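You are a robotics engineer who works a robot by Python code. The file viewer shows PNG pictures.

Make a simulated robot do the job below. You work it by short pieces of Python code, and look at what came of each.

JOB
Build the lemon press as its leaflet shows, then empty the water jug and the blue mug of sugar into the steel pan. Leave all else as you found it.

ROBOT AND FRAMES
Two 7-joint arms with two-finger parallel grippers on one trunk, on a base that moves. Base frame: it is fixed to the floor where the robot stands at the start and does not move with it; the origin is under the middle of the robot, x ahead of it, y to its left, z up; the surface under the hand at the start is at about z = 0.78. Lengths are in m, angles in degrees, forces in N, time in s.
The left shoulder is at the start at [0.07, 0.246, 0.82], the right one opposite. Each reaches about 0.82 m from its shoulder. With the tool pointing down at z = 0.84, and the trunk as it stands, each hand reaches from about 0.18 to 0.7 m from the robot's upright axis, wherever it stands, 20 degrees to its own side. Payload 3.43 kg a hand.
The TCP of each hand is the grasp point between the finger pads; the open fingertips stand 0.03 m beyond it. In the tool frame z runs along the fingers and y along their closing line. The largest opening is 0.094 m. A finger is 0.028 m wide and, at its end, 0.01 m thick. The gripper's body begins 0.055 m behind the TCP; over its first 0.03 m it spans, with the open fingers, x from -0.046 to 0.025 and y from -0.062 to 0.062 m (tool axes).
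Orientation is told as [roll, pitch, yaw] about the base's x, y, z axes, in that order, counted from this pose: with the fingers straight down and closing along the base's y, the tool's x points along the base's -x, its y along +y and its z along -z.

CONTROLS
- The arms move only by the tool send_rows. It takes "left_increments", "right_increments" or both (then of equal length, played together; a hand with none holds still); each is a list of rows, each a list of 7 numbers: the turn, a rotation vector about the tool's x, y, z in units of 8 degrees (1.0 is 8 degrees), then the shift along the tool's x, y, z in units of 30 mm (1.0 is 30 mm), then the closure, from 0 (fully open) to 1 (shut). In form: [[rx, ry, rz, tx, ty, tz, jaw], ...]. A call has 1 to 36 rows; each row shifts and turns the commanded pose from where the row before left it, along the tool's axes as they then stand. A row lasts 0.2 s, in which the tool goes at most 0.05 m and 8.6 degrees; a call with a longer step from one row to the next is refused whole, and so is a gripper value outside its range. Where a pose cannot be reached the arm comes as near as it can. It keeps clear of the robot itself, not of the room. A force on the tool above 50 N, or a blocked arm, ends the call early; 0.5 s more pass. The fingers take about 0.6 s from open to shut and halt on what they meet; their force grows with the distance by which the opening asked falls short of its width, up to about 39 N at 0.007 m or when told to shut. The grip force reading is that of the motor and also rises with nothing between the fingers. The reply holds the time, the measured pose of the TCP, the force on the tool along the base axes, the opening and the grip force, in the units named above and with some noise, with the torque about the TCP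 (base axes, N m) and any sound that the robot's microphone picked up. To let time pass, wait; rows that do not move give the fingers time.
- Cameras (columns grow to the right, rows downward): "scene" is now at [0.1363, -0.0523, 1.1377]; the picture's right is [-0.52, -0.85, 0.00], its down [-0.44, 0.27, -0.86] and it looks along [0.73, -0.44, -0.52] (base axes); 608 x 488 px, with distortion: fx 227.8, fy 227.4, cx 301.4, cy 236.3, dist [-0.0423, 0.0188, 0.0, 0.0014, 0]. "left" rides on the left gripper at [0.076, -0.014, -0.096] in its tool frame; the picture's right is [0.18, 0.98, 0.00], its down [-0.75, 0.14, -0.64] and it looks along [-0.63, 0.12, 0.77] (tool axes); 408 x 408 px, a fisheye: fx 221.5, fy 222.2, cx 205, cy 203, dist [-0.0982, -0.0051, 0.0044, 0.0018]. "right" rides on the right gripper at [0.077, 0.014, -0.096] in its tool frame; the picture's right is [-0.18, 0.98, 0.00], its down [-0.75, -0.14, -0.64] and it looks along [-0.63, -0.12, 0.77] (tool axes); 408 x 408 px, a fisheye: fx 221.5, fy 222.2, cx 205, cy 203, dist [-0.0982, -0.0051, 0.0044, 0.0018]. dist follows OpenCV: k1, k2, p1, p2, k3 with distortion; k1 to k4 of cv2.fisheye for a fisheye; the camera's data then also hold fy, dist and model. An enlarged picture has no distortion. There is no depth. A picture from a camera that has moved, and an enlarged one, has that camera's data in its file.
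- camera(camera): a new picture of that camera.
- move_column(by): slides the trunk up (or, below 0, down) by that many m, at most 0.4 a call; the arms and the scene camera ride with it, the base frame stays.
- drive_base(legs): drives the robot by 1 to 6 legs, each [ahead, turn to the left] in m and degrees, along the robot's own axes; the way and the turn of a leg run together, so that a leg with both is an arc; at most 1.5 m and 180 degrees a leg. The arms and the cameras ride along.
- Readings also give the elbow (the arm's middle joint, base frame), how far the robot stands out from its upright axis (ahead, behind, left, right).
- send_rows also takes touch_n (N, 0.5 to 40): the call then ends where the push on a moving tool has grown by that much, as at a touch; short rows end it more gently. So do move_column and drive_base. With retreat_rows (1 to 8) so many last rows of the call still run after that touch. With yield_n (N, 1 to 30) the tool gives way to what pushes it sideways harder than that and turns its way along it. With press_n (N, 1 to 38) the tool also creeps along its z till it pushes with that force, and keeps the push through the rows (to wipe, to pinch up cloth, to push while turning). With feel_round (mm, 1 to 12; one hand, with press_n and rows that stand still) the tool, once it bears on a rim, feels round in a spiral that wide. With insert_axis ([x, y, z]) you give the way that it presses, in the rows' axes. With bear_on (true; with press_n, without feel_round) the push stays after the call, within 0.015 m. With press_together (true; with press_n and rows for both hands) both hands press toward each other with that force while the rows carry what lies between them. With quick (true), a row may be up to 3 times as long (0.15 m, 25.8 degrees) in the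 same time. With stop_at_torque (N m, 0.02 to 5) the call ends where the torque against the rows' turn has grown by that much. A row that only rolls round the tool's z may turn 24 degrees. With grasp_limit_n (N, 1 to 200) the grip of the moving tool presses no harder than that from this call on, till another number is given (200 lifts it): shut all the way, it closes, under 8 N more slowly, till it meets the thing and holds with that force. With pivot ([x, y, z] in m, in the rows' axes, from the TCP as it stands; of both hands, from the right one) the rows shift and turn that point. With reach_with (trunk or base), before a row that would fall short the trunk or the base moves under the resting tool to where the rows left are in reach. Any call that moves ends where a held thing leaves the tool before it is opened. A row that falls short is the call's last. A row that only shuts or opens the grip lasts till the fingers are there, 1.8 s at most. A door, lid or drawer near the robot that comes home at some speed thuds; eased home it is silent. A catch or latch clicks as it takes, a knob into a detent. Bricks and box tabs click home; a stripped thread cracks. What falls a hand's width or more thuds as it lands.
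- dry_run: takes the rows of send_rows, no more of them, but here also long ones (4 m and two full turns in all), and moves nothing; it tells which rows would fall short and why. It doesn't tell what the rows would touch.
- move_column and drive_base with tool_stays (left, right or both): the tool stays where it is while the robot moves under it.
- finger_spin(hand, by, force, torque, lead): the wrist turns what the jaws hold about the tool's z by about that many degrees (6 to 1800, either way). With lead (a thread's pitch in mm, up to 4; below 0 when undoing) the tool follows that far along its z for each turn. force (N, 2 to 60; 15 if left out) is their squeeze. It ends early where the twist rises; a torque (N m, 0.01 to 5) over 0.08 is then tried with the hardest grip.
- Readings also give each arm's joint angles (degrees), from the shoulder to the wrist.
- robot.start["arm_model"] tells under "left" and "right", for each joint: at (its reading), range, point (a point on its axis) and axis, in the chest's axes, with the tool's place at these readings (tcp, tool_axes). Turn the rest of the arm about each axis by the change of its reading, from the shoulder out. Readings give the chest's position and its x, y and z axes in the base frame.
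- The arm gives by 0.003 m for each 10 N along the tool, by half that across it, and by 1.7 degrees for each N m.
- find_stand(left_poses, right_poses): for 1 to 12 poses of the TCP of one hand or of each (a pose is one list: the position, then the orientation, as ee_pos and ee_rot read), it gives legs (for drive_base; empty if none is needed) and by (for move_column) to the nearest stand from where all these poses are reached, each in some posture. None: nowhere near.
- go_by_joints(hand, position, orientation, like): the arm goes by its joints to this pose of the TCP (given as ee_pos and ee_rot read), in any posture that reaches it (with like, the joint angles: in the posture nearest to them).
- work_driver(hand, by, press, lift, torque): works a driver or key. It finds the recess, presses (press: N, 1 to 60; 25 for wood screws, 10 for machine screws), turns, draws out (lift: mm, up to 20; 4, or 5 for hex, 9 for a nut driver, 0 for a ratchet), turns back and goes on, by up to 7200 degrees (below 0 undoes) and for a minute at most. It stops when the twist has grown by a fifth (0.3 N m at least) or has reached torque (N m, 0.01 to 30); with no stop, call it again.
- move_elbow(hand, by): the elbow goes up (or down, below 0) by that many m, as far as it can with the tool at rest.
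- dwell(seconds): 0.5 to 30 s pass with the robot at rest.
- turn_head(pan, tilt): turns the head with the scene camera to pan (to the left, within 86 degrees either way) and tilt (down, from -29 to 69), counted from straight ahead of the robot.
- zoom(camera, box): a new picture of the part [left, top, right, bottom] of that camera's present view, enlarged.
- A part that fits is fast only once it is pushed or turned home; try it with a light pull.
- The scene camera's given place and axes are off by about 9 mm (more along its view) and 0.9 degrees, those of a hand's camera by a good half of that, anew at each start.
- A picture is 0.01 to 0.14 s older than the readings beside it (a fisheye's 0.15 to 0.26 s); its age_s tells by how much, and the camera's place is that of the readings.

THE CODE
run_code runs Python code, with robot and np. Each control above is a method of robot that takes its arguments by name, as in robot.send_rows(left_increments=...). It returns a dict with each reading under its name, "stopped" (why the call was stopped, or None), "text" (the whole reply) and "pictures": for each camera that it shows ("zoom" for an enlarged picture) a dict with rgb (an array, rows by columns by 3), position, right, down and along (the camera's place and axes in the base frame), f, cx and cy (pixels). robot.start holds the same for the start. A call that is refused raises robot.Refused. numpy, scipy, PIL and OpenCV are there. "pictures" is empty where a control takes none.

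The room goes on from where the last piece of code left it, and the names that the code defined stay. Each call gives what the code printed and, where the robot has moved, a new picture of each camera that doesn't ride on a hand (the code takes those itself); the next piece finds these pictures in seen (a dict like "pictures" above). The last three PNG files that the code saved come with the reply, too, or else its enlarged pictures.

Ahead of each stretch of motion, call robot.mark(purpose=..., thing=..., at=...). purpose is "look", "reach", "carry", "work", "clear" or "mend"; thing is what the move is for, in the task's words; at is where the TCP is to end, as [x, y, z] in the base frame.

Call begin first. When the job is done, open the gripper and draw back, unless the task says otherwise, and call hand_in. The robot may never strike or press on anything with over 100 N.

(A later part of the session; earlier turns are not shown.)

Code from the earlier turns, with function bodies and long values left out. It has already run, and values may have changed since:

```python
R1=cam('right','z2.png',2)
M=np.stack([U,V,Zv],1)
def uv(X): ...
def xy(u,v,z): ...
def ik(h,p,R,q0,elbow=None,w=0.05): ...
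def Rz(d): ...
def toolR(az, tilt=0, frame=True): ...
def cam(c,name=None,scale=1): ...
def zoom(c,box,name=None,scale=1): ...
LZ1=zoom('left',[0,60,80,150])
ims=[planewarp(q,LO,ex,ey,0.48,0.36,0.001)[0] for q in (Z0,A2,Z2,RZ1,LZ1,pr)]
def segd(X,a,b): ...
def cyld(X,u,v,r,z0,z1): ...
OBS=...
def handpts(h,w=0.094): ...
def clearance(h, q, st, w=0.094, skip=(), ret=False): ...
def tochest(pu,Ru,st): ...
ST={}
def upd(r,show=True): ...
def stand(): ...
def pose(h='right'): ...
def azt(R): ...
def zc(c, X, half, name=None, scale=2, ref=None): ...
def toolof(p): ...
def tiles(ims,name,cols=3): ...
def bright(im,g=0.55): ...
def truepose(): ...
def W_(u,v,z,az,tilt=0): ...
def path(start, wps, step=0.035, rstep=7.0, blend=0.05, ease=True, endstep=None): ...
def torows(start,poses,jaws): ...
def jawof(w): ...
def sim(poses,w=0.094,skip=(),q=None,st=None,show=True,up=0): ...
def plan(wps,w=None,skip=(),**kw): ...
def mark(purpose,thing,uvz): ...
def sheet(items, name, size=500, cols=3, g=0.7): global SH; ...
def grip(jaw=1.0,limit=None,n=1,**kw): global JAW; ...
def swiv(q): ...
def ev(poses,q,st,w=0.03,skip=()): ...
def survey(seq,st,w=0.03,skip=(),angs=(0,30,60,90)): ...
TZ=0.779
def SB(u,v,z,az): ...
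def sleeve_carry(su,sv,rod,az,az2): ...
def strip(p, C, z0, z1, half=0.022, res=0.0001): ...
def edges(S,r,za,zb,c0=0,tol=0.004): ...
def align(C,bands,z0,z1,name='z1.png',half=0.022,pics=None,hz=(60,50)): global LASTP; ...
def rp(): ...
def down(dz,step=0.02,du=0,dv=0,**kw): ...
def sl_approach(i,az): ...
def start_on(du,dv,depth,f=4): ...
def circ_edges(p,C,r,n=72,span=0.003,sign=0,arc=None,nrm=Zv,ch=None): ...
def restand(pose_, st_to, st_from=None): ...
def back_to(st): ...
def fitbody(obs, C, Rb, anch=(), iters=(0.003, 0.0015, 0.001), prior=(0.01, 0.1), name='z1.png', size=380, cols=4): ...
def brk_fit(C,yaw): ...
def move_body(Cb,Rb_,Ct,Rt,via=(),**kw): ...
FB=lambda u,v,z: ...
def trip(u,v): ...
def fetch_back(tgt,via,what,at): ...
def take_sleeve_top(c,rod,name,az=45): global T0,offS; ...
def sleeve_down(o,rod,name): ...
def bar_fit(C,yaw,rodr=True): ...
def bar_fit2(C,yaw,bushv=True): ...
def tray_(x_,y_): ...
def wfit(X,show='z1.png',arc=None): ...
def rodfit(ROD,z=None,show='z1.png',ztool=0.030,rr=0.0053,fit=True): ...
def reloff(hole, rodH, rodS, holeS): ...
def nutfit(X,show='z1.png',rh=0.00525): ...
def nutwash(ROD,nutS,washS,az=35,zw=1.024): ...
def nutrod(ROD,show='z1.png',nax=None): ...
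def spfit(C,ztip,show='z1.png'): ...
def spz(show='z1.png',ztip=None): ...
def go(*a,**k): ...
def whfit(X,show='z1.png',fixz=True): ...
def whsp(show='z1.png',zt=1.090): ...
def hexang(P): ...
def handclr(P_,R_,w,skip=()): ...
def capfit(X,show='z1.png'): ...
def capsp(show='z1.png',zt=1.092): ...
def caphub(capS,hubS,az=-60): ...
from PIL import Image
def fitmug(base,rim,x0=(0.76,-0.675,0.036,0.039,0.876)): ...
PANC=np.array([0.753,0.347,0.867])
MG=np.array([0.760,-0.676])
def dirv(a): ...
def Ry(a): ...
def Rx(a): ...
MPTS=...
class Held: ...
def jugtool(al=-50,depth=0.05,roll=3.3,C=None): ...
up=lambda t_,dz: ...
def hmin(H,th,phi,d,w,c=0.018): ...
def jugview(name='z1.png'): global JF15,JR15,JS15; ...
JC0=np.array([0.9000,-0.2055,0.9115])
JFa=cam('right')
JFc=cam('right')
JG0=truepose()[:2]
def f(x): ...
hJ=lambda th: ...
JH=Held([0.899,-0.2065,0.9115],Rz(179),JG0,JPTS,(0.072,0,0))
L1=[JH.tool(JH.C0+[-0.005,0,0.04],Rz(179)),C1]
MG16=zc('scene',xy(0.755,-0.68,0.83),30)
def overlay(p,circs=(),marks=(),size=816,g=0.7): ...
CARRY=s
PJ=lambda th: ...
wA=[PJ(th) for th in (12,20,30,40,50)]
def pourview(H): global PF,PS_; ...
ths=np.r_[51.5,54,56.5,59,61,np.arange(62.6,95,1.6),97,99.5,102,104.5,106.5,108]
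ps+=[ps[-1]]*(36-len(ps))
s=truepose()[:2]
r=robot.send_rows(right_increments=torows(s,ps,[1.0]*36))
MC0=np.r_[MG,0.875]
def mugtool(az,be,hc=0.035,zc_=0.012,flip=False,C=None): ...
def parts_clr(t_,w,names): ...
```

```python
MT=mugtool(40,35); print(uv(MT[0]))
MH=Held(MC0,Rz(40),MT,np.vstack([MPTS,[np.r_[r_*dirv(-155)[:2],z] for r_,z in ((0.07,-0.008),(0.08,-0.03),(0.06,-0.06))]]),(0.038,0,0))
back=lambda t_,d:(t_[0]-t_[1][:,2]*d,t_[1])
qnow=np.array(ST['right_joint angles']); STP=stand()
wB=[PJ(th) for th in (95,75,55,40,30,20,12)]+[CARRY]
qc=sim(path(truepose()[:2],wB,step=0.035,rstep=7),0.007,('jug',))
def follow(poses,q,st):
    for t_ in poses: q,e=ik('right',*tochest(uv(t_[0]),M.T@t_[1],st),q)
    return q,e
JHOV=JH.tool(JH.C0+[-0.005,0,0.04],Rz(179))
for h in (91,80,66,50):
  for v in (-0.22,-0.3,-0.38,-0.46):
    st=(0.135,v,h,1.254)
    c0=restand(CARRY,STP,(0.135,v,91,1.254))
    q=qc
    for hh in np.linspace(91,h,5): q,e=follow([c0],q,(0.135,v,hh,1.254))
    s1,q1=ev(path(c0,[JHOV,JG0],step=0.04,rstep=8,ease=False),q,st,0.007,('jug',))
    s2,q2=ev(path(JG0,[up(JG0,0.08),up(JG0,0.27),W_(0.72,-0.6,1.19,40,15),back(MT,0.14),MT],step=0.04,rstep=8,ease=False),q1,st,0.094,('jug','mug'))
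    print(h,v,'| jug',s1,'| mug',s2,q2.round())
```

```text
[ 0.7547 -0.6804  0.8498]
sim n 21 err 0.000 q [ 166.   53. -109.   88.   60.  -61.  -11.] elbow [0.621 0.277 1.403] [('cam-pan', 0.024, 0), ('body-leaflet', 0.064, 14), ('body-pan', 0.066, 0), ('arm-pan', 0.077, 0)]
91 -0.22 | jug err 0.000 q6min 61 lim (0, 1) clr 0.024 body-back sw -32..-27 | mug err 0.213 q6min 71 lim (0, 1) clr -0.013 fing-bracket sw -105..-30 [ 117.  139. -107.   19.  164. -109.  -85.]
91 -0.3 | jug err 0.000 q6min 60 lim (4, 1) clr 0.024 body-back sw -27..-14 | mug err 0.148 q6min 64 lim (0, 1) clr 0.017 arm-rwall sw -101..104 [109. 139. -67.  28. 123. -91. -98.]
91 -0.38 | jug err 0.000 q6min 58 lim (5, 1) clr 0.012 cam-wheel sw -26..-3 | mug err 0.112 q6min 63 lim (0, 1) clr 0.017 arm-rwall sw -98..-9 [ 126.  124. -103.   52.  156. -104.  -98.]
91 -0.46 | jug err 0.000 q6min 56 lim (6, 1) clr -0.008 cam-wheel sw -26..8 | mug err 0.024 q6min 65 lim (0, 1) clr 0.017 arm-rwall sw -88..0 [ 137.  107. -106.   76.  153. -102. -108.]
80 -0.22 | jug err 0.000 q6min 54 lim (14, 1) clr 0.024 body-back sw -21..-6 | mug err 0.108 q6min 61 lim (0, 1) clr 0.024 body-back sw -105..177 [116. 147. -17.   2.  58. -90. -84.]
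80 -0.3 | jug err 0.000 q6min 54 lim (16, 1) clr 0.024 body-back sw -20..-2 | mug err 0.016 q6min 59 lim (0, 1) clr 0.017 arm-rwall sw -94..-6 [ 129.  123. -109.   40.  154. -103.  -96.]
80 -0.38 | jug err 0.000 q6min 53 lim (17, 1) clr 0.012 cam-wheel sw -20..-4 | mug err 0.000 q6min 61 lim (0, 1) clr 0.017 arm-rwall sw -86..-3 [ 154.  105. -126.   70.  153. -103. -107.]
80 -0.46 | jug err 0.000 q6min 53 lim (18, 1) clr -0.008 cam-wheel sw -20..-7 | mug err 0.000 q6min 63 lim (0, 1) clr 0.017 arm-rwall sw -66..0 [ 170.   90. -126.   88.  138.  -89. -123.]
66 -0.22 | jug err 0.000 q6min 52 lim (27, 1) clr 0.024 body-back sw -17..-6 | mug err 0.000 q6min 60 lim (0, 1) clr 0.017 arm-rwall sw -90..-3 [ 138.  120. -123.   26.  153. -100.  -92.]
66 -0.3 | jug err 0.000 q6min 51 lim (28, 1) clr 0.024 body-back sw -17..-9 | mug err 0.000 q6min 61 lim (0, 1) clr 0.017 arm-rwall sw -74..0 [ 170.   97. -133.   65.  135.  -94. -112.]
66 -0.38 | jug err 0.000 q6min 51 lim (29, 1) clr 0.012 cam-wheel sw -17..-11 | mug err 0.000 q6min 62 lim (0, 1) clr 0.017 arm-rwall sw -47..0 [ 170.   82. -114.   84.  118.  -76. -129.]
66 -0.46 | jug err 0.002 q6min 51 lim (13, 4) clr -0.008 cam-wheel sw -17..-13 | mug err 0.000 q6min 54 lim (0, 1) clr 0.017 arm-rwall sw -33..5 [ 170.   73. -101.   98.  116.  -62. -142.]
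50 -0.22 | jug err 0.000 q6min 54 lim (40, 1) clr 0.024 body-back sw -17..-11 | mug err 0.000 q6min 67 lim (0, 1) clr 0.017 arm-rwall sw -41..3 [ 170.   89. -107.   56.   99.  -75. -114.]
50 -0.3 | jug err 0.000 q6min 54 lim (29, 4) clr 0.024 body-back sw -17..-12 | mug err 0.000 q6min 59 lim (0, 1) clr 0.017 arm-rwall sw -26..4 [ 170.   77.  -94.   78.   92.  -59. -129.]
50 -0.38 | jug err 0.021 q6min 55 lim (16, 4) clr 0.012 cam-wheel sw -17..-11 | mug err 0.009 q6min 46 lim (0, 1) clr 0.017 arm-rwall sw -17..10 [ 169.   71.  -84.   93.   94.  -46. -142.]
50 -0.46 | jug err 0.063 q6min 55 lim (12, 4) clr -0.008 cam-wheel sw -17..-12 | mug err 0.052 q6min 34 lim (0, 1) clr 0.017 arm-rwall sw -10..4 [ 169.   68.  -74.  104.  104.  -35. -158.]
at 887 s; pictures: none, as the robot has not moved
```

```python
MT=mugtool(33,33); print(uv(MT[0]),parts_clr(MT,0.094,[n for n in OBS if n!='jug']))
MH=Held(MC0,Rz(33),MT,np.vstack([MPTS,[np.r_[r_*dirv(-148)[:2],z] for r_,z in ((0.07,-0.008),(0.08,-0.03),(0.06,-0.06))]]),(0.038,0,0))
for h,v,cz in [(50,-0.22,1.254),(50,-0.27,1.254),(44,-0.22,1.254),(44,-0.26,1.254),(58,-0.3,1.254),(58,-0.35,1.254),(44,-0.26,1.17),(36,-0.22,1.15),(36,-0.28,1.15),(50,-0.3,1.17)]:
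    st=(0.135,v,h,cz)
    c0=restand(CARRY,STP,(0.135,-0.214,91,1.254))
    q=qc
    for hh in np.linspace(91,h,5): q,e=follow([c0],q,(0.135,v,hh,cz))
    s1,q1=ev(path(c0,[JHOV,JG0],step=0.04,rstep=8,ease=False),q,st,0.007,('jug',))
    s2,q2=ev(path(JG0,[up(JG0,0.08),W_(0.88,-0.28,1.17,38,5),W_(0.74,-0.62,1.17,33,25),up(MT,0.2),MT],step=0.04,rstep=8,ease=False),q1,st,0.094,('jug','mug','back'))
    print(h,v,cz,'| jug',s1,'| mug',s2,q2.round())
for st in [(0.135,-0.27,35,1.254),(0.11,-0.3,25,1.254),(0.135,-0.3,45,1.254),(0.135,-0.38,45,1.254)]:
    print(st); survey([up(MT,0.35),MT],st,0.094,('mug',),angs=(-30,0,30))
```

```text
[ 0.7545 -0.6796  0.8501] [('fing-mug', 0.007), ('body-mug', 0.015), ('fing-table', 0.038), ('cam-tray', 0.044)]
50 -0.22 1.254 | jug err 0.000 q6min 54 lim (40, 1) clr 0.024 body-back sw -17..-11 | mug err 0.000 q6min 58 lim (0, 1) clr 0.041 fing-wheel sw -27..1 [ 170.   85. -104.   63.   97.  -67. -115.]
50 -0.27 1.254 | jug err 0.000 q6min 55 lim (35, 4) clr 0.024 body-back sw -17..-12 | mug err 0.000 q6min 54 lim (0, 1) clr 0.041 fing-wheel sw -18..1 [ 170.   78.  -97.   76.   93.  -58. -124.]
44 -0.22 1.254 | jug err 0.000 q6min 57 lim (28, 4) clr 0.024 body-back sw -17..-12 | mug err 0.000 q6min 55 lim (0, 1) clr 0.041 fing-wheel sw -14..3 [ 170.   81.  -90.   67.   81.  -56. -117.]
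44 -0.26 1.254 | jug err 0.000 q6min 58 lim (16, 4) clr 0.024 body-back sw -18..-13 | mug err 0.000 q6min 48 lim (0, 1) clr 0.041 fing-wheel sw -13..1 [ 170.   76.  -86.   77.   81.  -49. -123.]
58 -0.3 1.254 | jug err 0.000 q6min 53 lim (39, 1) clr 0.024 body-back sw -17..-11 | mug err 0.000 q6min 55 lim (0, 1) clr 0.041 fing-wheel sw -32..0 [ 170.   81. -109.   78.  108.  -68. -124.]
58 -0.35 1.254 | jug err 0.000 q6min 55 lim (35, 4) clr 0.024 body-back sw -18..-13 | mug err 0.000 q6min 52 lim (0, 1) clr 0.041 fing-wheel sw -24..-1 [ 170.   75. -101.   88.  107.  -59. -133.]
44 -0.26 1.17 | jug err 0.000 q6min 71 lim (29, 2) clr 0.024 body-back sw -25..-20 | mug err 0.000 q6min 52 lim (0, 1) clr 0.041 fing-wheel sw -20..-3 [ 170.   62.  -88.   87.   80.  -53. -118.]
36 -0.22 1.15 | jug err 0.000 q6min 77 lim (23, 4) clr 0.024 body-back sw -28..-23 | mug err 0.000 q6min 50 lim (0, 1) clr 0.041 fing-wheel sw -22..0 [ 167.   60.  -76.   83.   66.  -50. -109.]
36 -0.28 1.15 | jug err 0.014 q6min 79 lim (8, 4) clr 0.031 body-back sw -27..163 | mug err 0.012 q6min 39 lim (0, 1) clr 0.035 arm-wheel sw -10..167 [ 168.   55.  -71.   95.   67.  -40. -115.]
50 -0.3 1.17 | jug err 0.000 q6min 69 lim (32, 2) clr 0.024 body-back sw -25..-19 | mug err 0.000 q6min 56 lim (0, 1) clr 0.041 fing-wheel sw -19..-5 [ 170.   61.  -95.   93.   90.  -56. -123.]
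(0.135, -0.27, 35, 1.254)
   sw  -30 [ 149.   20.  -85.   96. -139.   87.   44.] err 0.000 q6min 48 lim (23, 1) clr 0.044 cam-tray sw -29..-11
   sw  -29 [149.  20. -85.  96.  92. -87. -85.] err 0.000 q6min 55 lim (24, 1) clr 0.044 cam-tray sw -30..-22
   sw   -4 [170.  23. -77.  96.  63. -70. -80.] err 0.000 q6min 34 lim (1, 1) clr 0.044 cam-tray sw -4..10
(0.11, -0.3, 25, 1.254)
   sw  -30 [ 144.   10.  -67.   94. -135.   81.   56.] err 0.000 q6min 50 lim (29, 1) clr 0.044 cam-tray sw -29..-21
   sw  -30 [144.  10. -67.  94.  91. -81. -78.] err 0.000 q6min 56 lim (29, 1) clr 0.044 cam-tray sw -30..-29
   sw    0 [165.  22. -54.  94.  55. -61. -71.] err 0.000 q6min 24 lim (7, 1) clr 0.044 cam-tray sw 0..18
   sw   30 [  5. 143. 135.  94.  13. -52. -48.] err 0.000 q6min 20 lim (0, 3) clr 0.029 arm-rwall sw 30..53
(0.135, -0.3, 45, 1.254)
   sw  -30 [154.  24. -98.  99.  92. -89. -87.] err 0.000 q6min 54 lim (18, 1) clr 0.044 cam-tray sw -30..-19
   sw  -30 [ 154.   24.  -98.   99. -140.   89.   40.] err 0.000 q6min 50 lim (17, 1) clr 0.044 cam-tray sw -29..-13
(0.135, -0.38, 45, 1.254)
   sw  -30 [ 151.   11.  -90.  112. -135.   82.   45.] err 0.000 q6min 45 lim (20, 1) clr 0.044 cam-tray sw -29..-11
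   sw  -29 [151.  11. -90. 112.  92. -82. -88.] err 0.000 q6min 51 lim (21, 1) clr 0.044 cam-tray sw -30..-19
at 887 s; pictures: none, as the robot has not moved
```

```python
print(robot.start['stands out'], robot.start['robot x, y, heading'])
LF=cam('left')
ims=[np.array(Image.fromarray(bright(p['rgb'],0.6)).resize((620,620))) for p in (L1,R1,LF)]
for p in (L1,R1,LF): print(p['position'].round(3),p['along'].round(2))
tiles(ims,'z1.png',3)
```

```text
[0.588, 0.272, 0.444, 0.489] [-0.0028, -0.0009, -0.1]
Traceback (most recent call last):
  File "code272", line 3, in <module>
    ims=[np.array(Image.fromarray(bright(p['rgb'],0.6)).resize((620,620))) for p in (L1,R1,LF)]
                                         ~^^^^^^^
TypeError: list indices must be integers or slices, not str
at 887 s; pictures: none, as the robot has not moved
```

```python
ims=[np.array(Image.fromarray(bright(p['rgb'],0.6)).resize((620,620))) for p in (LZ1,R1,LF)]
for p in (LZ1,R1,LF): print(p['position'].round(3),p['along'].round(2))
tiles(ims,'z1.png',3)
```

```text
[0.451 0.349 1.365] [ 0.63  0.12 -0.77]
[ 0.327 -0.415  1.431] [ 0.63 -0.12 -0.77]
[0.006 0.657 1.498] [ 0.1   0.63 -0.77]
at 887 s; pictures: z1.png
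```

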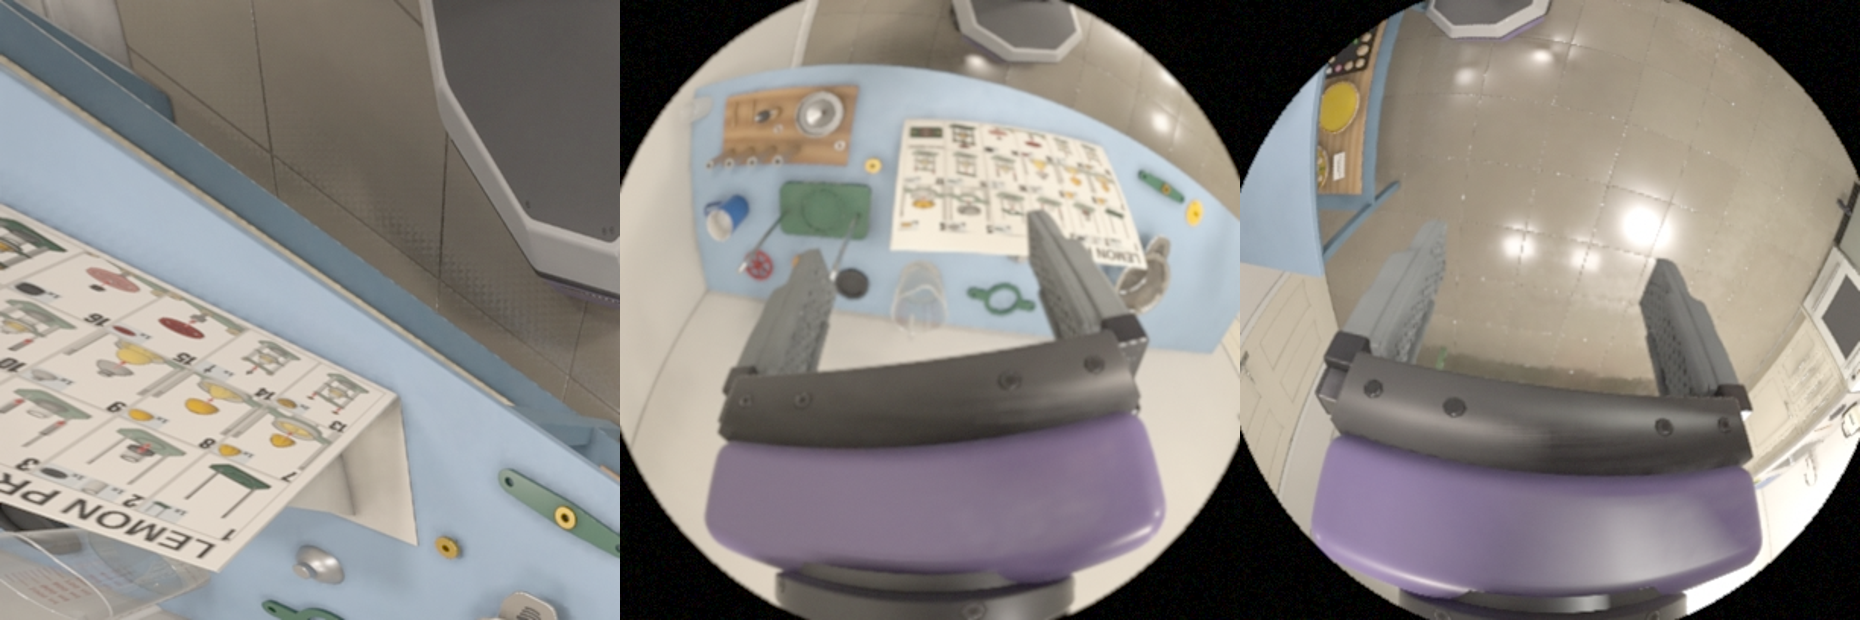

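```python
upd(robot.dwell(seconds=1.0),False); print(ST['right_mean force'])
s=truepose()[:2]
CB=JH.tool([0.862,0.225,1.04],Rz(128))
wB=[PJ(th) for th in (95,75,55,40,30,20,12)]+[CB]
plan(wB,skip=('jug',),step=0.035,rstep=6.5); print(JH.clr(path(s,wB,step=0.035,rstep=6.5),('jug',)))
mark('carry','water jug',uv(JG0[0]))
r=go(wB,step=0.035,rstep=6.5,start=s)
PF=cam('right'); Image.fromarray(overlay(PF,[(*PANC,0.0995)])).save('z2.png')
print(stand())
```

```text
[0.13, 0.38, -0.87]
sim n 23 err 0.000 q [ 162.   51. -102.   89.   58.  -60.   -9.] elbow [0.615 0.293 1.408] [('cam-pan', 0.024, 0), ('body-pan', 0.066, 0), ('body-leaflet', 0.067, 15), ('arm-pan', 0.077, 0)]
dry: every row is in reach
[('pan', (0.02, 12)), ('table', (0.095, 8)), ('leaflet', (0.1, 2)), ('back', (0.102, 22))]
t 893.4 uvz [0.8487 0.1711 1.0187] az,tilt,roll [-11.5  -0.    4. ] F [-0.5 -0.1  0. ] T [-0.06  0.01  0.  ] w 0.0068 g 39.0
   q [152.7, 51.8, -100.2, 90.0, 67.9, -64.0, -12.7] elbow [0.615 0.316 1.393] stand [ 0.127  0.17  91.161  1.252]
   > right joints allow a turn about the tool's z of: [180.0, -160.0]
   > stops so far: 1, the hardest at 60 N
   true [0.8506 0.1709 1.0171] [-11.34  -0.02   4.07] miss mm [-1.1 -1.2 -0.9]
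(np.float64(0.12691707662506999), np.float64(0.16997251442791012), np.float64(91.16080199607528), np.float64(1.2522))
at 894 s; pictures: scene, z2.png
```

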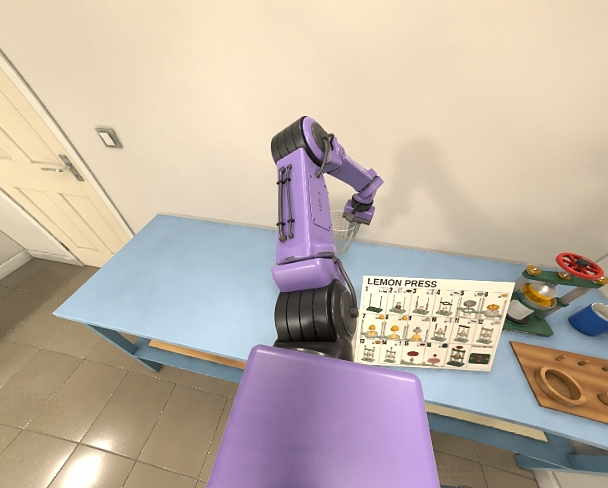

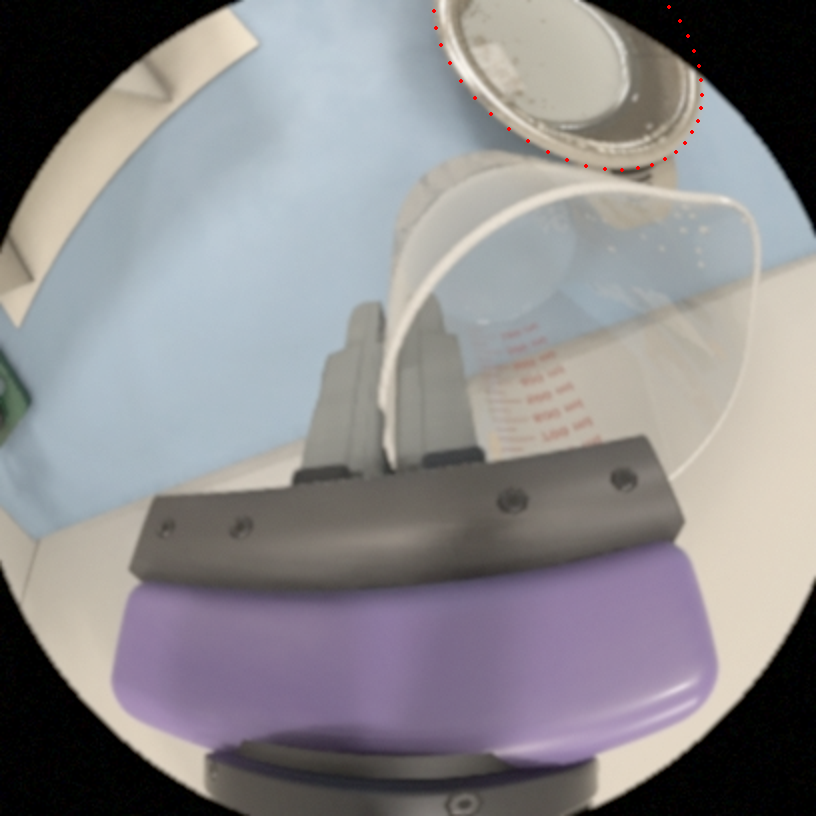

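```python
st=stand(); q=np.array(ST['right_joint angles'])
cl=min(clearance('right',q,(st[0]+0.02*d,st[1]-d,st[2],st[3]),0.007,('jug',))[0] for d in np.arange(0,0.46,0.05)); print(cl)
assert cl[0]>0.04
upd(robot.drive_base(legs=[[-0.445,0]]))
s=truepose()[:2]
JP=(JG0[0]+xy(-0.003,0,0),JG0[1])
wC=[JH.tool(JH.C0+[-0.012,0,0.05],Rz(174)),up(JP,0.006)]
plan(wC,skip=('jug',),step=0.03); print(JH.clr(path(s,wC),('jug',)))
```

```text
(np.float64(0.06441393655731495), 'body', 'nuts')
t 897.9 uvz [ 0.8601 -0.2727  1.016 ] az,tilt,roll [-11.3   0.    3.8] F [-0.4  0.5 -1.1] T [-0.01 -0.03  0.  ] w 0.0068 g 39.1
   q [152.7, 51.9, -100.1, 89.7, 67.9, -64.0, -12.5] elbow [ 0.626 -0.13   1.392] stand [ 0.136 -0.275 91.233  1.252]
   > stops so far: 1, the hardest at 60 N
sim n 11 err 0.000 q [153.  80. -87.  53.  51. -65. -43.] elbow [ 0.671 -0.182  1.272] [('body-back', 0.027, 10), ('cam-back', 0.038, 10), ('arm-back', 0.038, 10), ('cam-nuts', 0.064, 5)]
dry: every row is in reach
[('table', (0.007, 9)), ('back', (0.031, 9)), ('pbase', (0.1, 8)), ('bar', (0.115, 0))]
at 899 s; pictures: scene
```

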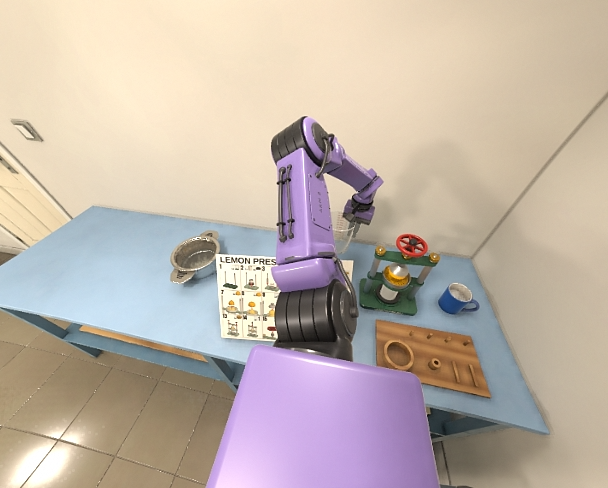

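```python
mark('carry','water jug',uv(JP[0]))
r=go(wC,step=0.03,rstep=6.5,endstep=0.005,start=s)
r=down(0.011,step=0.003,touch_n=2,ease=False)
print(uv(pose()[0]).round(4),uv(JG0[0]).round(4))
PF=cam('right'); Image.fromarray(overlay(PF,[(*JC0,0.0578),(*JC0[:2],TZ,0.05)])).save('z2.png')
```

```text
t 901.4 uvz [ 0.9293 -0.249   0.8949] az,tilt,roll [39.7 -0.2  3.6] F [ 0.4  0.4 -0.6] T [-0.04  0.01  0.  ] w 0.0068 g 38.9
   q [148.6, 78.9, -83.9, 54.0, 52.9, -64.1, -43.3] elbow [ 0.672 -0.178  1.273] stand [ 0.137 -0.277 91.233  1.254]
   > right joints allow a turn about the tool's z of: [220.0, -130.0]
   > stops so far: 1, the hardest at 60 N
   true [ 0.9313 -0.2483  0.896 ] [39.72 -0.04  3.63] miss mm [ 0.6 -0.5  0.5]
t 902.8 uvz [ 0.9309 -0.247   0.8899] az,tilt,roll [39.8 -0.1  3.7] F [ 0.8  0.7 -0.7] T [-0.04 -0.04 -0.01] w 0.0068 g 38.8
   q [148.4, 79.8, -83.2, 53.1, 52.2, -63.8, -43.1] elbow [ 0.673 -0.18   1.27 ] stand [ 0.137 -0.277 91.233  1.254]
   STOPPED: stopped in row 4 (right hand): the force on the tool changed by as much as was asked; the commanded pose now lies on the row's line, as far along as the tool got
   > right joints allow a turn about the tool's z of: [210.0, -130.0]
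   > stops so far: 1, the hardest at 60 N
   > stopped in row 4 (right hand): the force on the tool changed by as much as was asked; the commanded pose now lies on the row's line, as far along as the tool got
   true [ 0.931  -0.2484  0.8901] [39.81 -0.03  3.69] miss mm [1.8 0.6 6.2]
[ 0.9309 -0.247   0.8899] [ 0.9337 -0.2478  0.8895]
at 903 s; pictures: scene, z2.png
```

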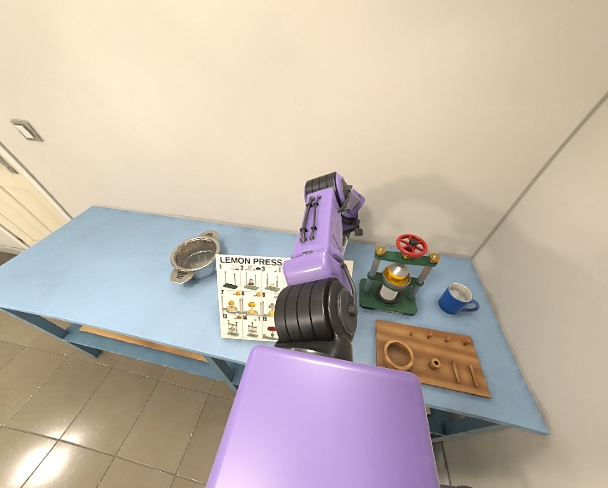

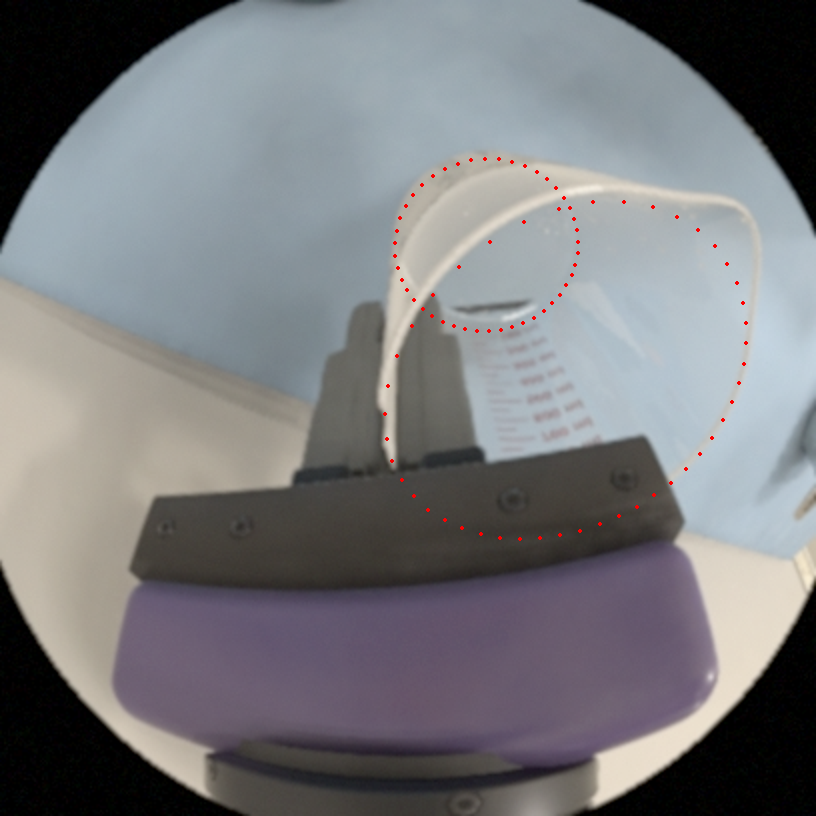

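```python
p=zoom('right',[185,60,315,190]); p2=zoom('right',[185,60,315,190])
Image.fromarray(np.hstack([bright(p['rgb'],0.8),np.array(Image.fromarray(bright(JFa['rgb'][60:190,185:315],0.8)).resize((408,408),Image.BICUBIC)),np.array(Image.fromarray(bright(JFc['rgb'][60:190,185:315],0.8)).resize((408,408),Image.BICUBIC))])).resize((1836,612),Image.BICUBIC).save('z1.png')
```

```text
at 903 s; pictures: z1.png
```

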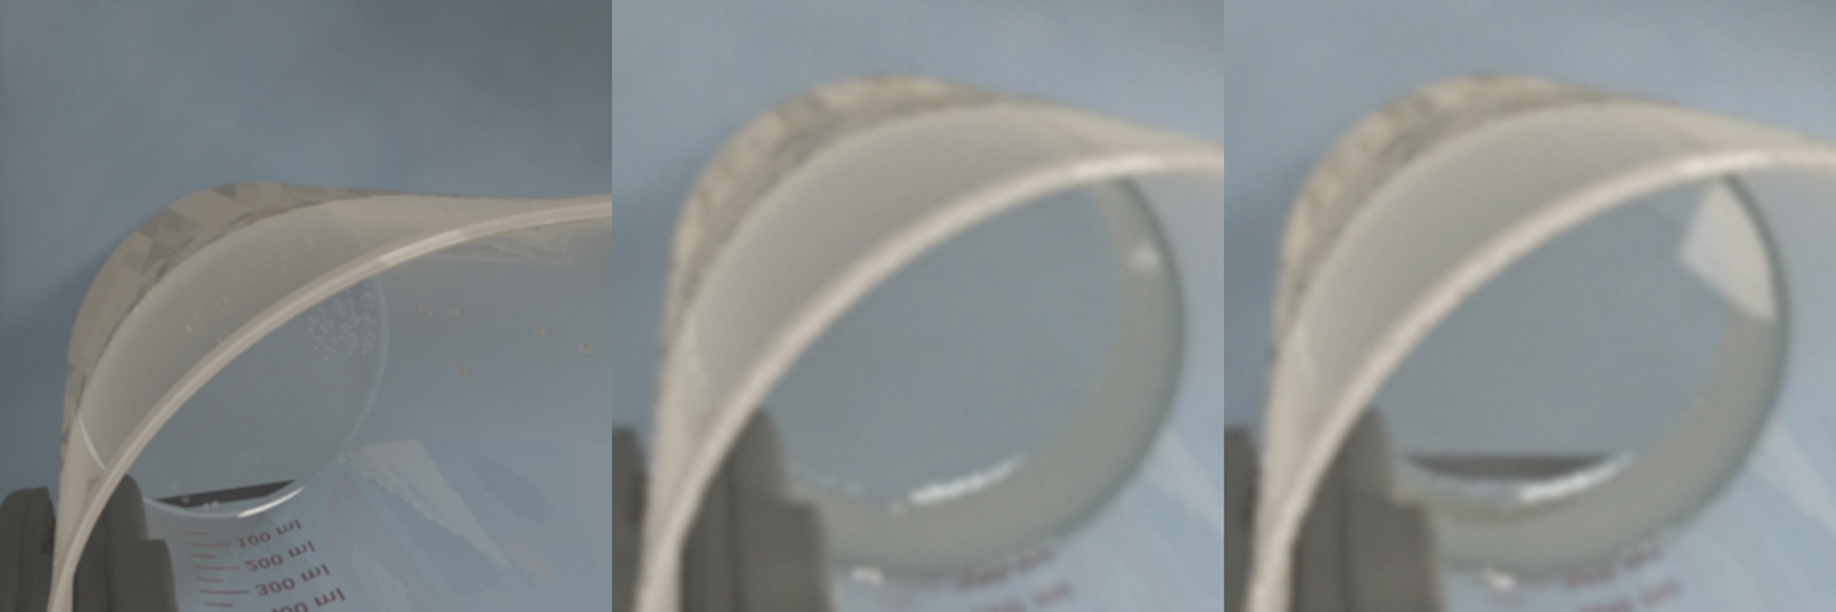

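```python
st=stand(); STM=(st[0],st[1],52,st[3]); s=truepose()[:2]
OBS['jug']=lambda X: np.minimum(np.minimum(cyld(X,0.897,-0.207,0.059,TZ,0.913),segd(X,(0.857,-0.206,0.87),(0.832,-0.205,0.907))-0.011),segd(X,(0.985,-0.21,0.82),(0.985,-0.21,0.897))-0.007)
MHI=up(MT,0.32); pre=restand(MHI,STM); print(uv(pre[0]),azt(pre[1]))
wD=[back(s,0.075),(xy(0.905,-0.24,1.06),toolR(50,10)),pre]
q=plan(wD,w=0.06,skip=('jug',),step=0.04)
for hh in np.linspace(st[2],52,7): print(round(hh),clearance('right',q,(st[0],st[1],hh,st[3]),0.094)[0])
print(ev(path(MHI,[MT]),q,STM,0.094,('mug',)))
```

```text
[ 0.8699 -0.1986  1.1701] [72.2333 33.      0.    ]
sim n 11 err 0.000 q [ 170.   34. -109.   93.   82.  -82.  -92.] elbow [ 0.566 -0.168  1.477] [('body-back', 0.026, 1), ('arm-back', 0.036, 1), ('cam-back', 0.037, 1), ('fing-back', 0.047, 1)]
dry: every row is in reach
91 (np.float64(0.08866081215536248), 'fing', 'back')
85 (np.float64(0.08442158903052166), 'fing', 'back')
78 (np.float64(0.08998513219348825), 'fing', 'back')
72 (np.float64(0.058699266172854765), 'fing', 'wheel')
65 (np.float64(0.055476050359365064), 'fing', 'wheel')
59 (np.float64(0.0880776038728595), 'fing', 'wheel')
52 (np.float64(0.06607254865366634), 'arm', 'rwall')
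('err 0.000 q6min 60 lim (0, 1) clr 0.044 cam-tray sw -22..-20', array([ 170.    ,   78.6615, -100.0474,   76.914 ,   97.7763,  -60.2907, -124.7628]))
at 903 s; pictures: scene
```

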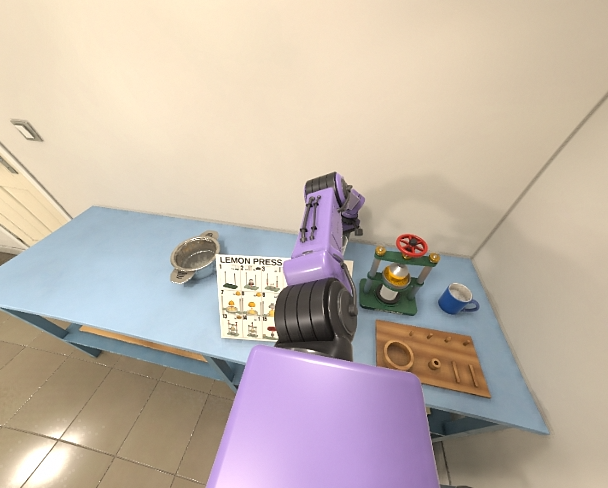

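```python
mark('clear','water jug',uv(back(s,0.075)[0]))
grip(jawof(0.034))
s=truepose()[:2]; STM=(st[0],st[1],47,st[3]); pre=restand(MHI,STM)
wD=[back(s,0.08),(xy(0.905,-0.22,1.065),toolR(50,10)),pre]
plan(wD,w=0.06,skip=('jug',),step=0.04)
r=go(wD,jaw=0.0,jspan=(0.5,1.0),step=0.04,start=s)
JFe=cam('right')
mark('reach','blue mug of sugar',uv(MHI[0]))
upd(robot.drive_base(legs=[[0,float(47-stand()[2])]]))
def mugview():
    global MF,MR,MS
    MF=cam('right'); MR=zc('right',xy(*MG,0.86),75,ref=MF); MS=zc('scene',xy(*MG,0.85),34)
    cs=[(*MG,0.875,0.040),(*MG,TZ+0.003,0.036)]
    sheet([(MR,(*MG,0.86),0.085,cs),(MS,(*MG,0.85),0.1,cs)],'z1.png',size=850,cols=2,g=0.7)
    Image.fromarray(np.hstack([overlay(JFe,[(*JC0,0.0578)]),overlay(MF,cs[:1])])).save('z2.png')
mugview()
```

```text
t 903.4 uvz [ 0.9308 -0.2471  0.89  ] az,tilt,roll [39.8 -0.1  3.6] F [-0.2 -0.3  0.4] T [ 0.03 -0.02  0.  ] w 0.0337 g 0.0
   q [148.3, 79.9, -83.1, 53.0, 52.1, -63.8, -42.9] elbow [ 0.672 -0.183  1.271] stand [ 0.137 -0.277 91.233  1.254]
   > right joints allow a turn about the tool's z of: [210.0, -130.0]
   > stops so far: 1, the hardest at 60 N
sim n 12 err 0.000 q [170.  30. -99.  96.  76. -76. -91.] elbow [ 0.55  -0.162  1.488] [('body-back', 0.026, 1), ('arm-back', 0.036, 1), ('cam-back', 0.037, 1), ('fing-back', 0.047, 1)]
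dry: every row is in reach
t 906.5 uvz [ 0.8588 -0.1365  1.1716] az,tilt,roll [77.2 33.2  0.3] F [-0.  -0.2 -0.1] T [0.02 0.07 0.  ] w 0.0936 g 0.1
   q [155.1, 32.0, -101.6, 95.9, 94.4, -89.4, -91.3] elbow [ 0.561 -0.105  1.467] stand [ 0.137 -0.277 91.233  1.254]
   > right joints allow a turn about the tool's z of: [260.0, -80.0]
   > stops so far: 1, the hardest at 60 N
   true [ 0.8589 -0.1366  1.1714] [77.21 33.13  0.27] miss mm [-0.9 -1.3  1.3]
t 909.4 uvz [ 0.7479 -0.69    1.1709] az,tilt,roll [32.1 33.1  0.3] F [ 1.3  0.6 -0.1] T [-0.01 -0.03 -0.02] w 0.0936 g 0.0
   q [155.3, 32.0, -101.5, 95.8, 94.2, -89.3, -91.2] elbow [ 0.551 -0.457  1.462] stand [ 0.137 -0.278 46.03   1.254]
   > stops so far: 1, the hardest at 60 N
at 909 s; pictures: scene, z1.png, z2.png
```

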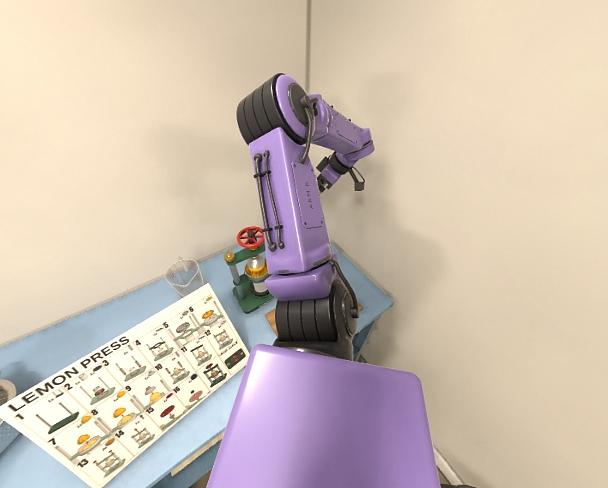

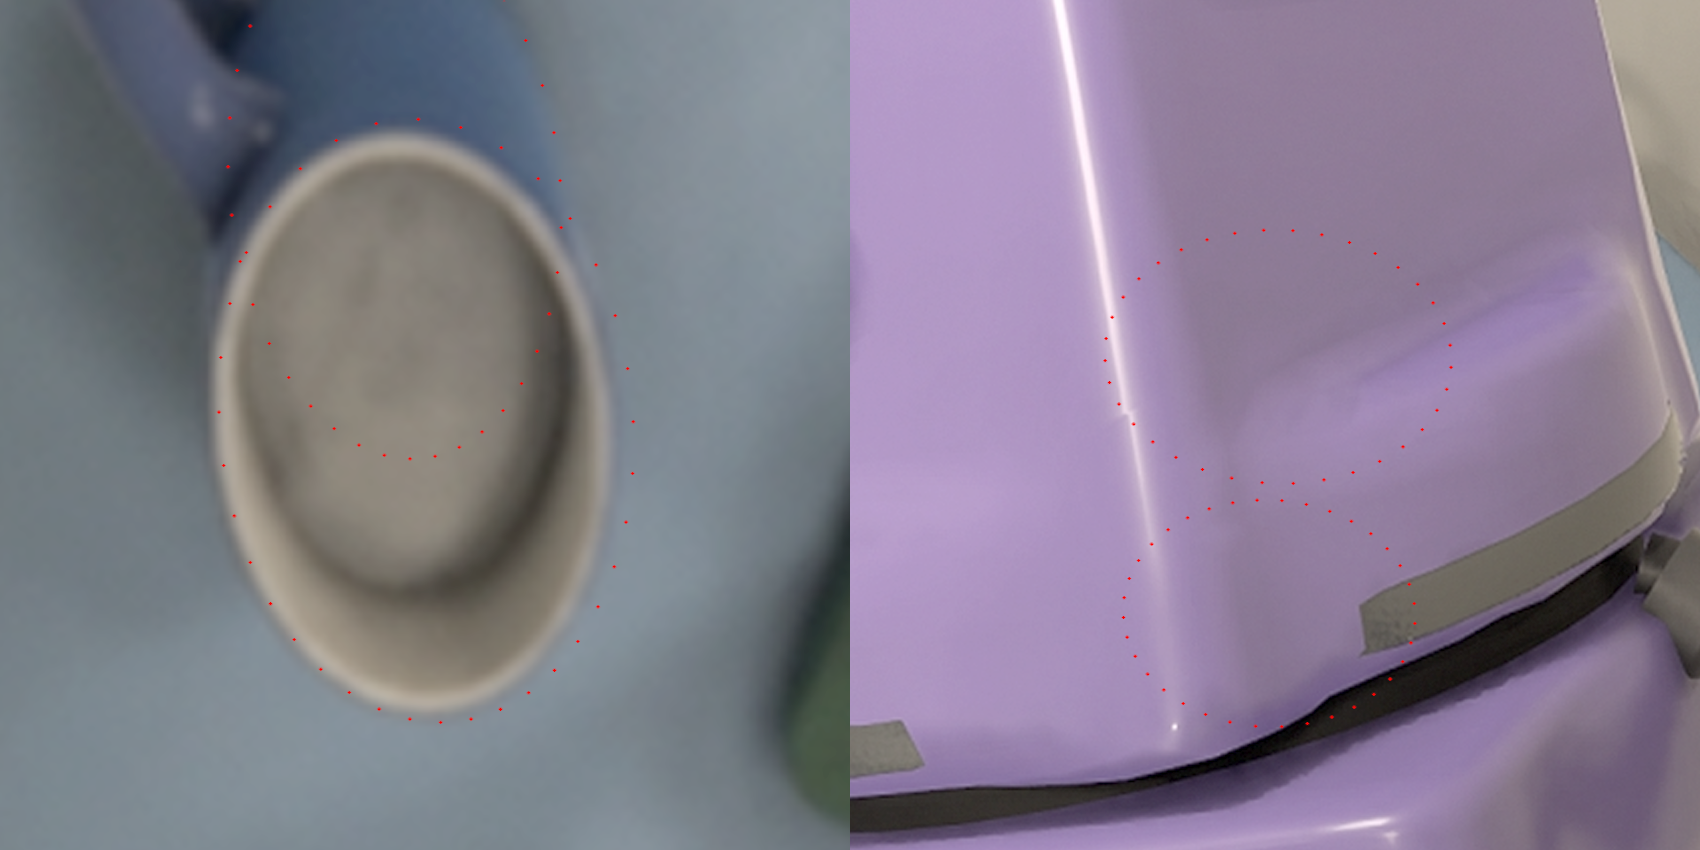

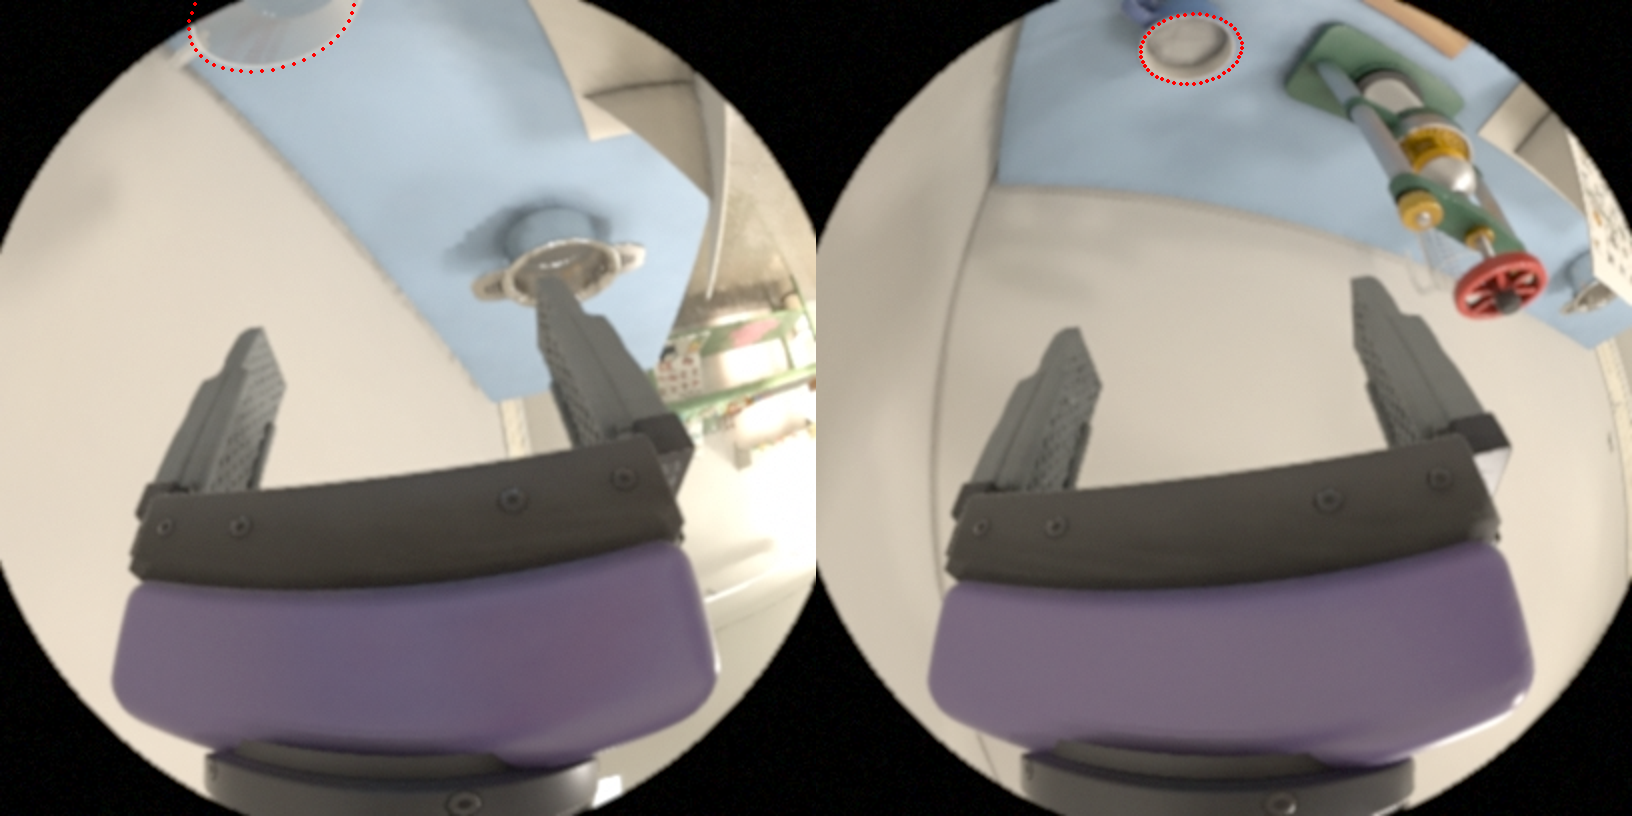

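```python
print([(th,round(float(hmin(MH,th,90,0.015,0.078)),3)) for th in range(0,155,10)])
hM=lambda th: float(np.interp(th,[0,30,50,65,80,110,125,135,145],[0.125,0.108,0.078,0.052,0.033,0.03,0.04,0.052,0.066]))
STM=stand(); q0=np.array(ST['right_joint angles'])
MUP=up(MT,0.36)
qg=sim(path(truepose()[:2],[MT]),0.094,('mug',)); qu=sim(path(MT,[MUP]),0.078,('mug',),qg); print(MH.clr(path(MT,[MUP]),('mug','table')))
for hh in np.linspace(STM[2],91,7):
    t_=restand(MUP,STM,(STM[0],STM[1],hh,STM[3])); print(round(hh),MH.clr([t_],('mug',))[:1],clearance('right',qu,(STM[0],STM[1],hh,STM[3]),0.078,('mug',))[0])
for vs in (0.1,0.17,0.24):
  for phi in (90,105):
    STP=(0.128,vs,91,STM[3]); C2=restand(MUP,STM,STP)
    PP=[MH.pour(th,phi,0.015,hM(th)) for th in range(0,146,5)]
    ps=path(C2,PP[4:]); print(vs,phi,MH.obj(C2)[0].round(2),ev(ps,qu,STP,0.078,('mug',)),MH.clr(ps,('mug',))[:2])
```

```text
[(0, 0.117), (10, 0.114), (20, 0.108), (30, 0.102), (40, 0.093), (50, 0.081), (60, 0.066), (70, 0.051), (80, 0.033), (90, 0.024), (100, 0.024), (110, 0.021), (120, 0.021), (130, 0.027), (140, 0.045), (150, 0.069)]
sim n 12 err 0.000 q [ 143.   74.  -70.   80.   98.  -57. -127.] elbow [ 0.597 -0.568  1.291] [('cam-tray', 0.044, 11), ('arm-rwall', 0.055, 0), ('body-rwall', 0.059, 0), ('cam-rwall', 0.07, 0)]
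sim n 13 err 0.000 q [ 156.   28. -102.   94.   93.  -93.  -86.] elbow [ 0.544 -0.443  1.478] [('cam-tray', 0.059, 0), ('arm-rwall', 0.066, 0), ('body-rwall', 0.07, 12), ('cam-rwall', 0.079, 0)]
[('pbase', (0.087, 0)), ('tray', (0.088, 0)), ('bar', (0.093, 4)), ('nuts', (0.094, 4))]
46 [('rwall', (0.098, 0))] (np.float64(0.06607212122545618), 'arm', 'rwall')
54 [('wheel', (0.092, 0))] (np.float64(0.11529613045496505), 'fing', 'wheel')
61 [('wheel', (0.061, 0))] (np.float64(0.09371073144721509), 'fing', 'wheel')
69 [('wheel', (0.067, 0))] (np.float64(0.10456258696737664), 'fing', 'back')
76 [('back', (0.107, 0))] (np.float64(0.09302871502385257), 'fing', 'back')
84 [('back', (0.109, 0))] (np.float64(0.09486344102811606), 'fing', 'back')
91 [('back', (0.123, 0))] (np.float64(0.10552951862643967), 'body', 'back')
0.1 90 [0.85 0.26 1.23] ('err 0.703 q6min 59 lim (0, 6) clr -0.063 arm-table sw -77..157', array([ -10.0278,   37.0282,  145.3628,   11.6021,   96.2623, -163.3444,  172.    ])) [('pan', (0.013, 14)), ('table', (0.101, 14))]
0.1 105 [0.85 0.26 1.23] ('err 0.000 q6min 56 lim (16, 1) clr 0.022 cam-pan sw -93..-31', array([  55.9818,   11.0392,  -68.4548,   48.059 ,   51.2265, -133.5473,  -12.633 ])) [('pan', (0.013, 14)), ('table', (0.101, 14))]
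0.17 90 [0.85 0.33 1.23] ('err 0.000 q6min 55 lim (16, 1) clr 0.022 cam-pan sw -88..-31', array([  57.2535,   18.306 ,  -58.8765,   51.2199,   53.7742, -139.1012,   -7.5389])) [('pan', (0.013, 14)), ('table', (0.101, 14))]
0.17 105 [0.85 0.33 1.23] ('err 0.000 q6min 49 lim (15, 1) clr 0.022 cam-pan sw -103..-31', array([  52.2491,    4.1657,  -70.7806,   66.0549,   45.4957, -113.228 ,  -25.1212])) [('pan', (0.013, 14)), ('table', (0.101, 14))]
0.24 90 [0.85 0.4  1.23] ('err 0.000 q6min 48 lim (15, 1) clr 0.022 cam-pan sw -97..-31', array([  53.9458,   14.244 ,  -60.7091,   65.2712,   46.1166, -118.7486,  -21.1544])) [('pan', (0.013, 14)), ('table', (0.101, 14))]
0.24 105 [0.85 0.4  1.23] ('err 0.000 q6min 39 lim (15, 1) clr 0.022 cam-pan sw -111..-31', array([ 47.6655,   1.0403, -70.1294,  77.5765,  43.5826, -98.9127, -31.8332])) [('pan', (0.013, 14)), ('table', (0.101, 14))]
at 909 s; pictures: none, as the robot has not moved
```

```python
MG=np.array([0.761,-0.6775]); MC0=np.r_[MG,0.875]; MT=mugtool(33,33)
HV=(back(MT,0.03)[0]+[0,0,0.055],MT[1])
plan([HV],w=0.094,step=0.04)
mark('reach','blue mug of sugar',uv(HV[0]))
r=go([HV],step=0.04)
def mugview():
    global MF,MR
    MF=cam('right'); MR=zc('right',xy(*MG,0.86),120,ref=MF)
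    cs=[(*MG,0.875,0.040),(*MG,TZ+0.003,0.036)]
    sheet([(MR,(*MG,0.86),0.07,cs)],'z1.png',size=1000,cols=1,g=0.7)
    Image.fromarray(overlay(MF,cs[:1])).save('z2.png')
mugview()
```

```text
sim n 9 err 0.000 q [ 147.   61.  -82.   90.  102.  -67. -122.] elbow [ 0.6   -0.539  1.348] [('fing-mug', 0.025, 8), ('arm-rwall', 0.055, 0), ('body-rwall', 0.058, 0), ('cam-rwall', 0.069, 8)]
dry: every row is in reach
t 911.6 uvz [ 0.7425 -0.6892  0.9301] az,tilt,roll [32.9 33.1  0.2] F [-0.1  0.7 -0.1] T [ 0.   -0.04 -0.01] w 0.0936 g 0.1
   q [148.9, 61.1, -83.2, 90.3, 101.0, -66.5, -121.3] elbow [ 0.597 -0.54   1.348] stand [ 0.137 -0.278 46.038  1.254]
   > right joints allow a turn about the tool's z of: [290.0, -50.0]
   > stops so far: 1, the hardest at 60 N
   true [ 0.7426 -0.6911  0.931 ] [32.92 33.07  0.06] miss mm [ 0.8 -1.1  0.8]
at 912 s; pictures: scene, z1.png, z2.png
```

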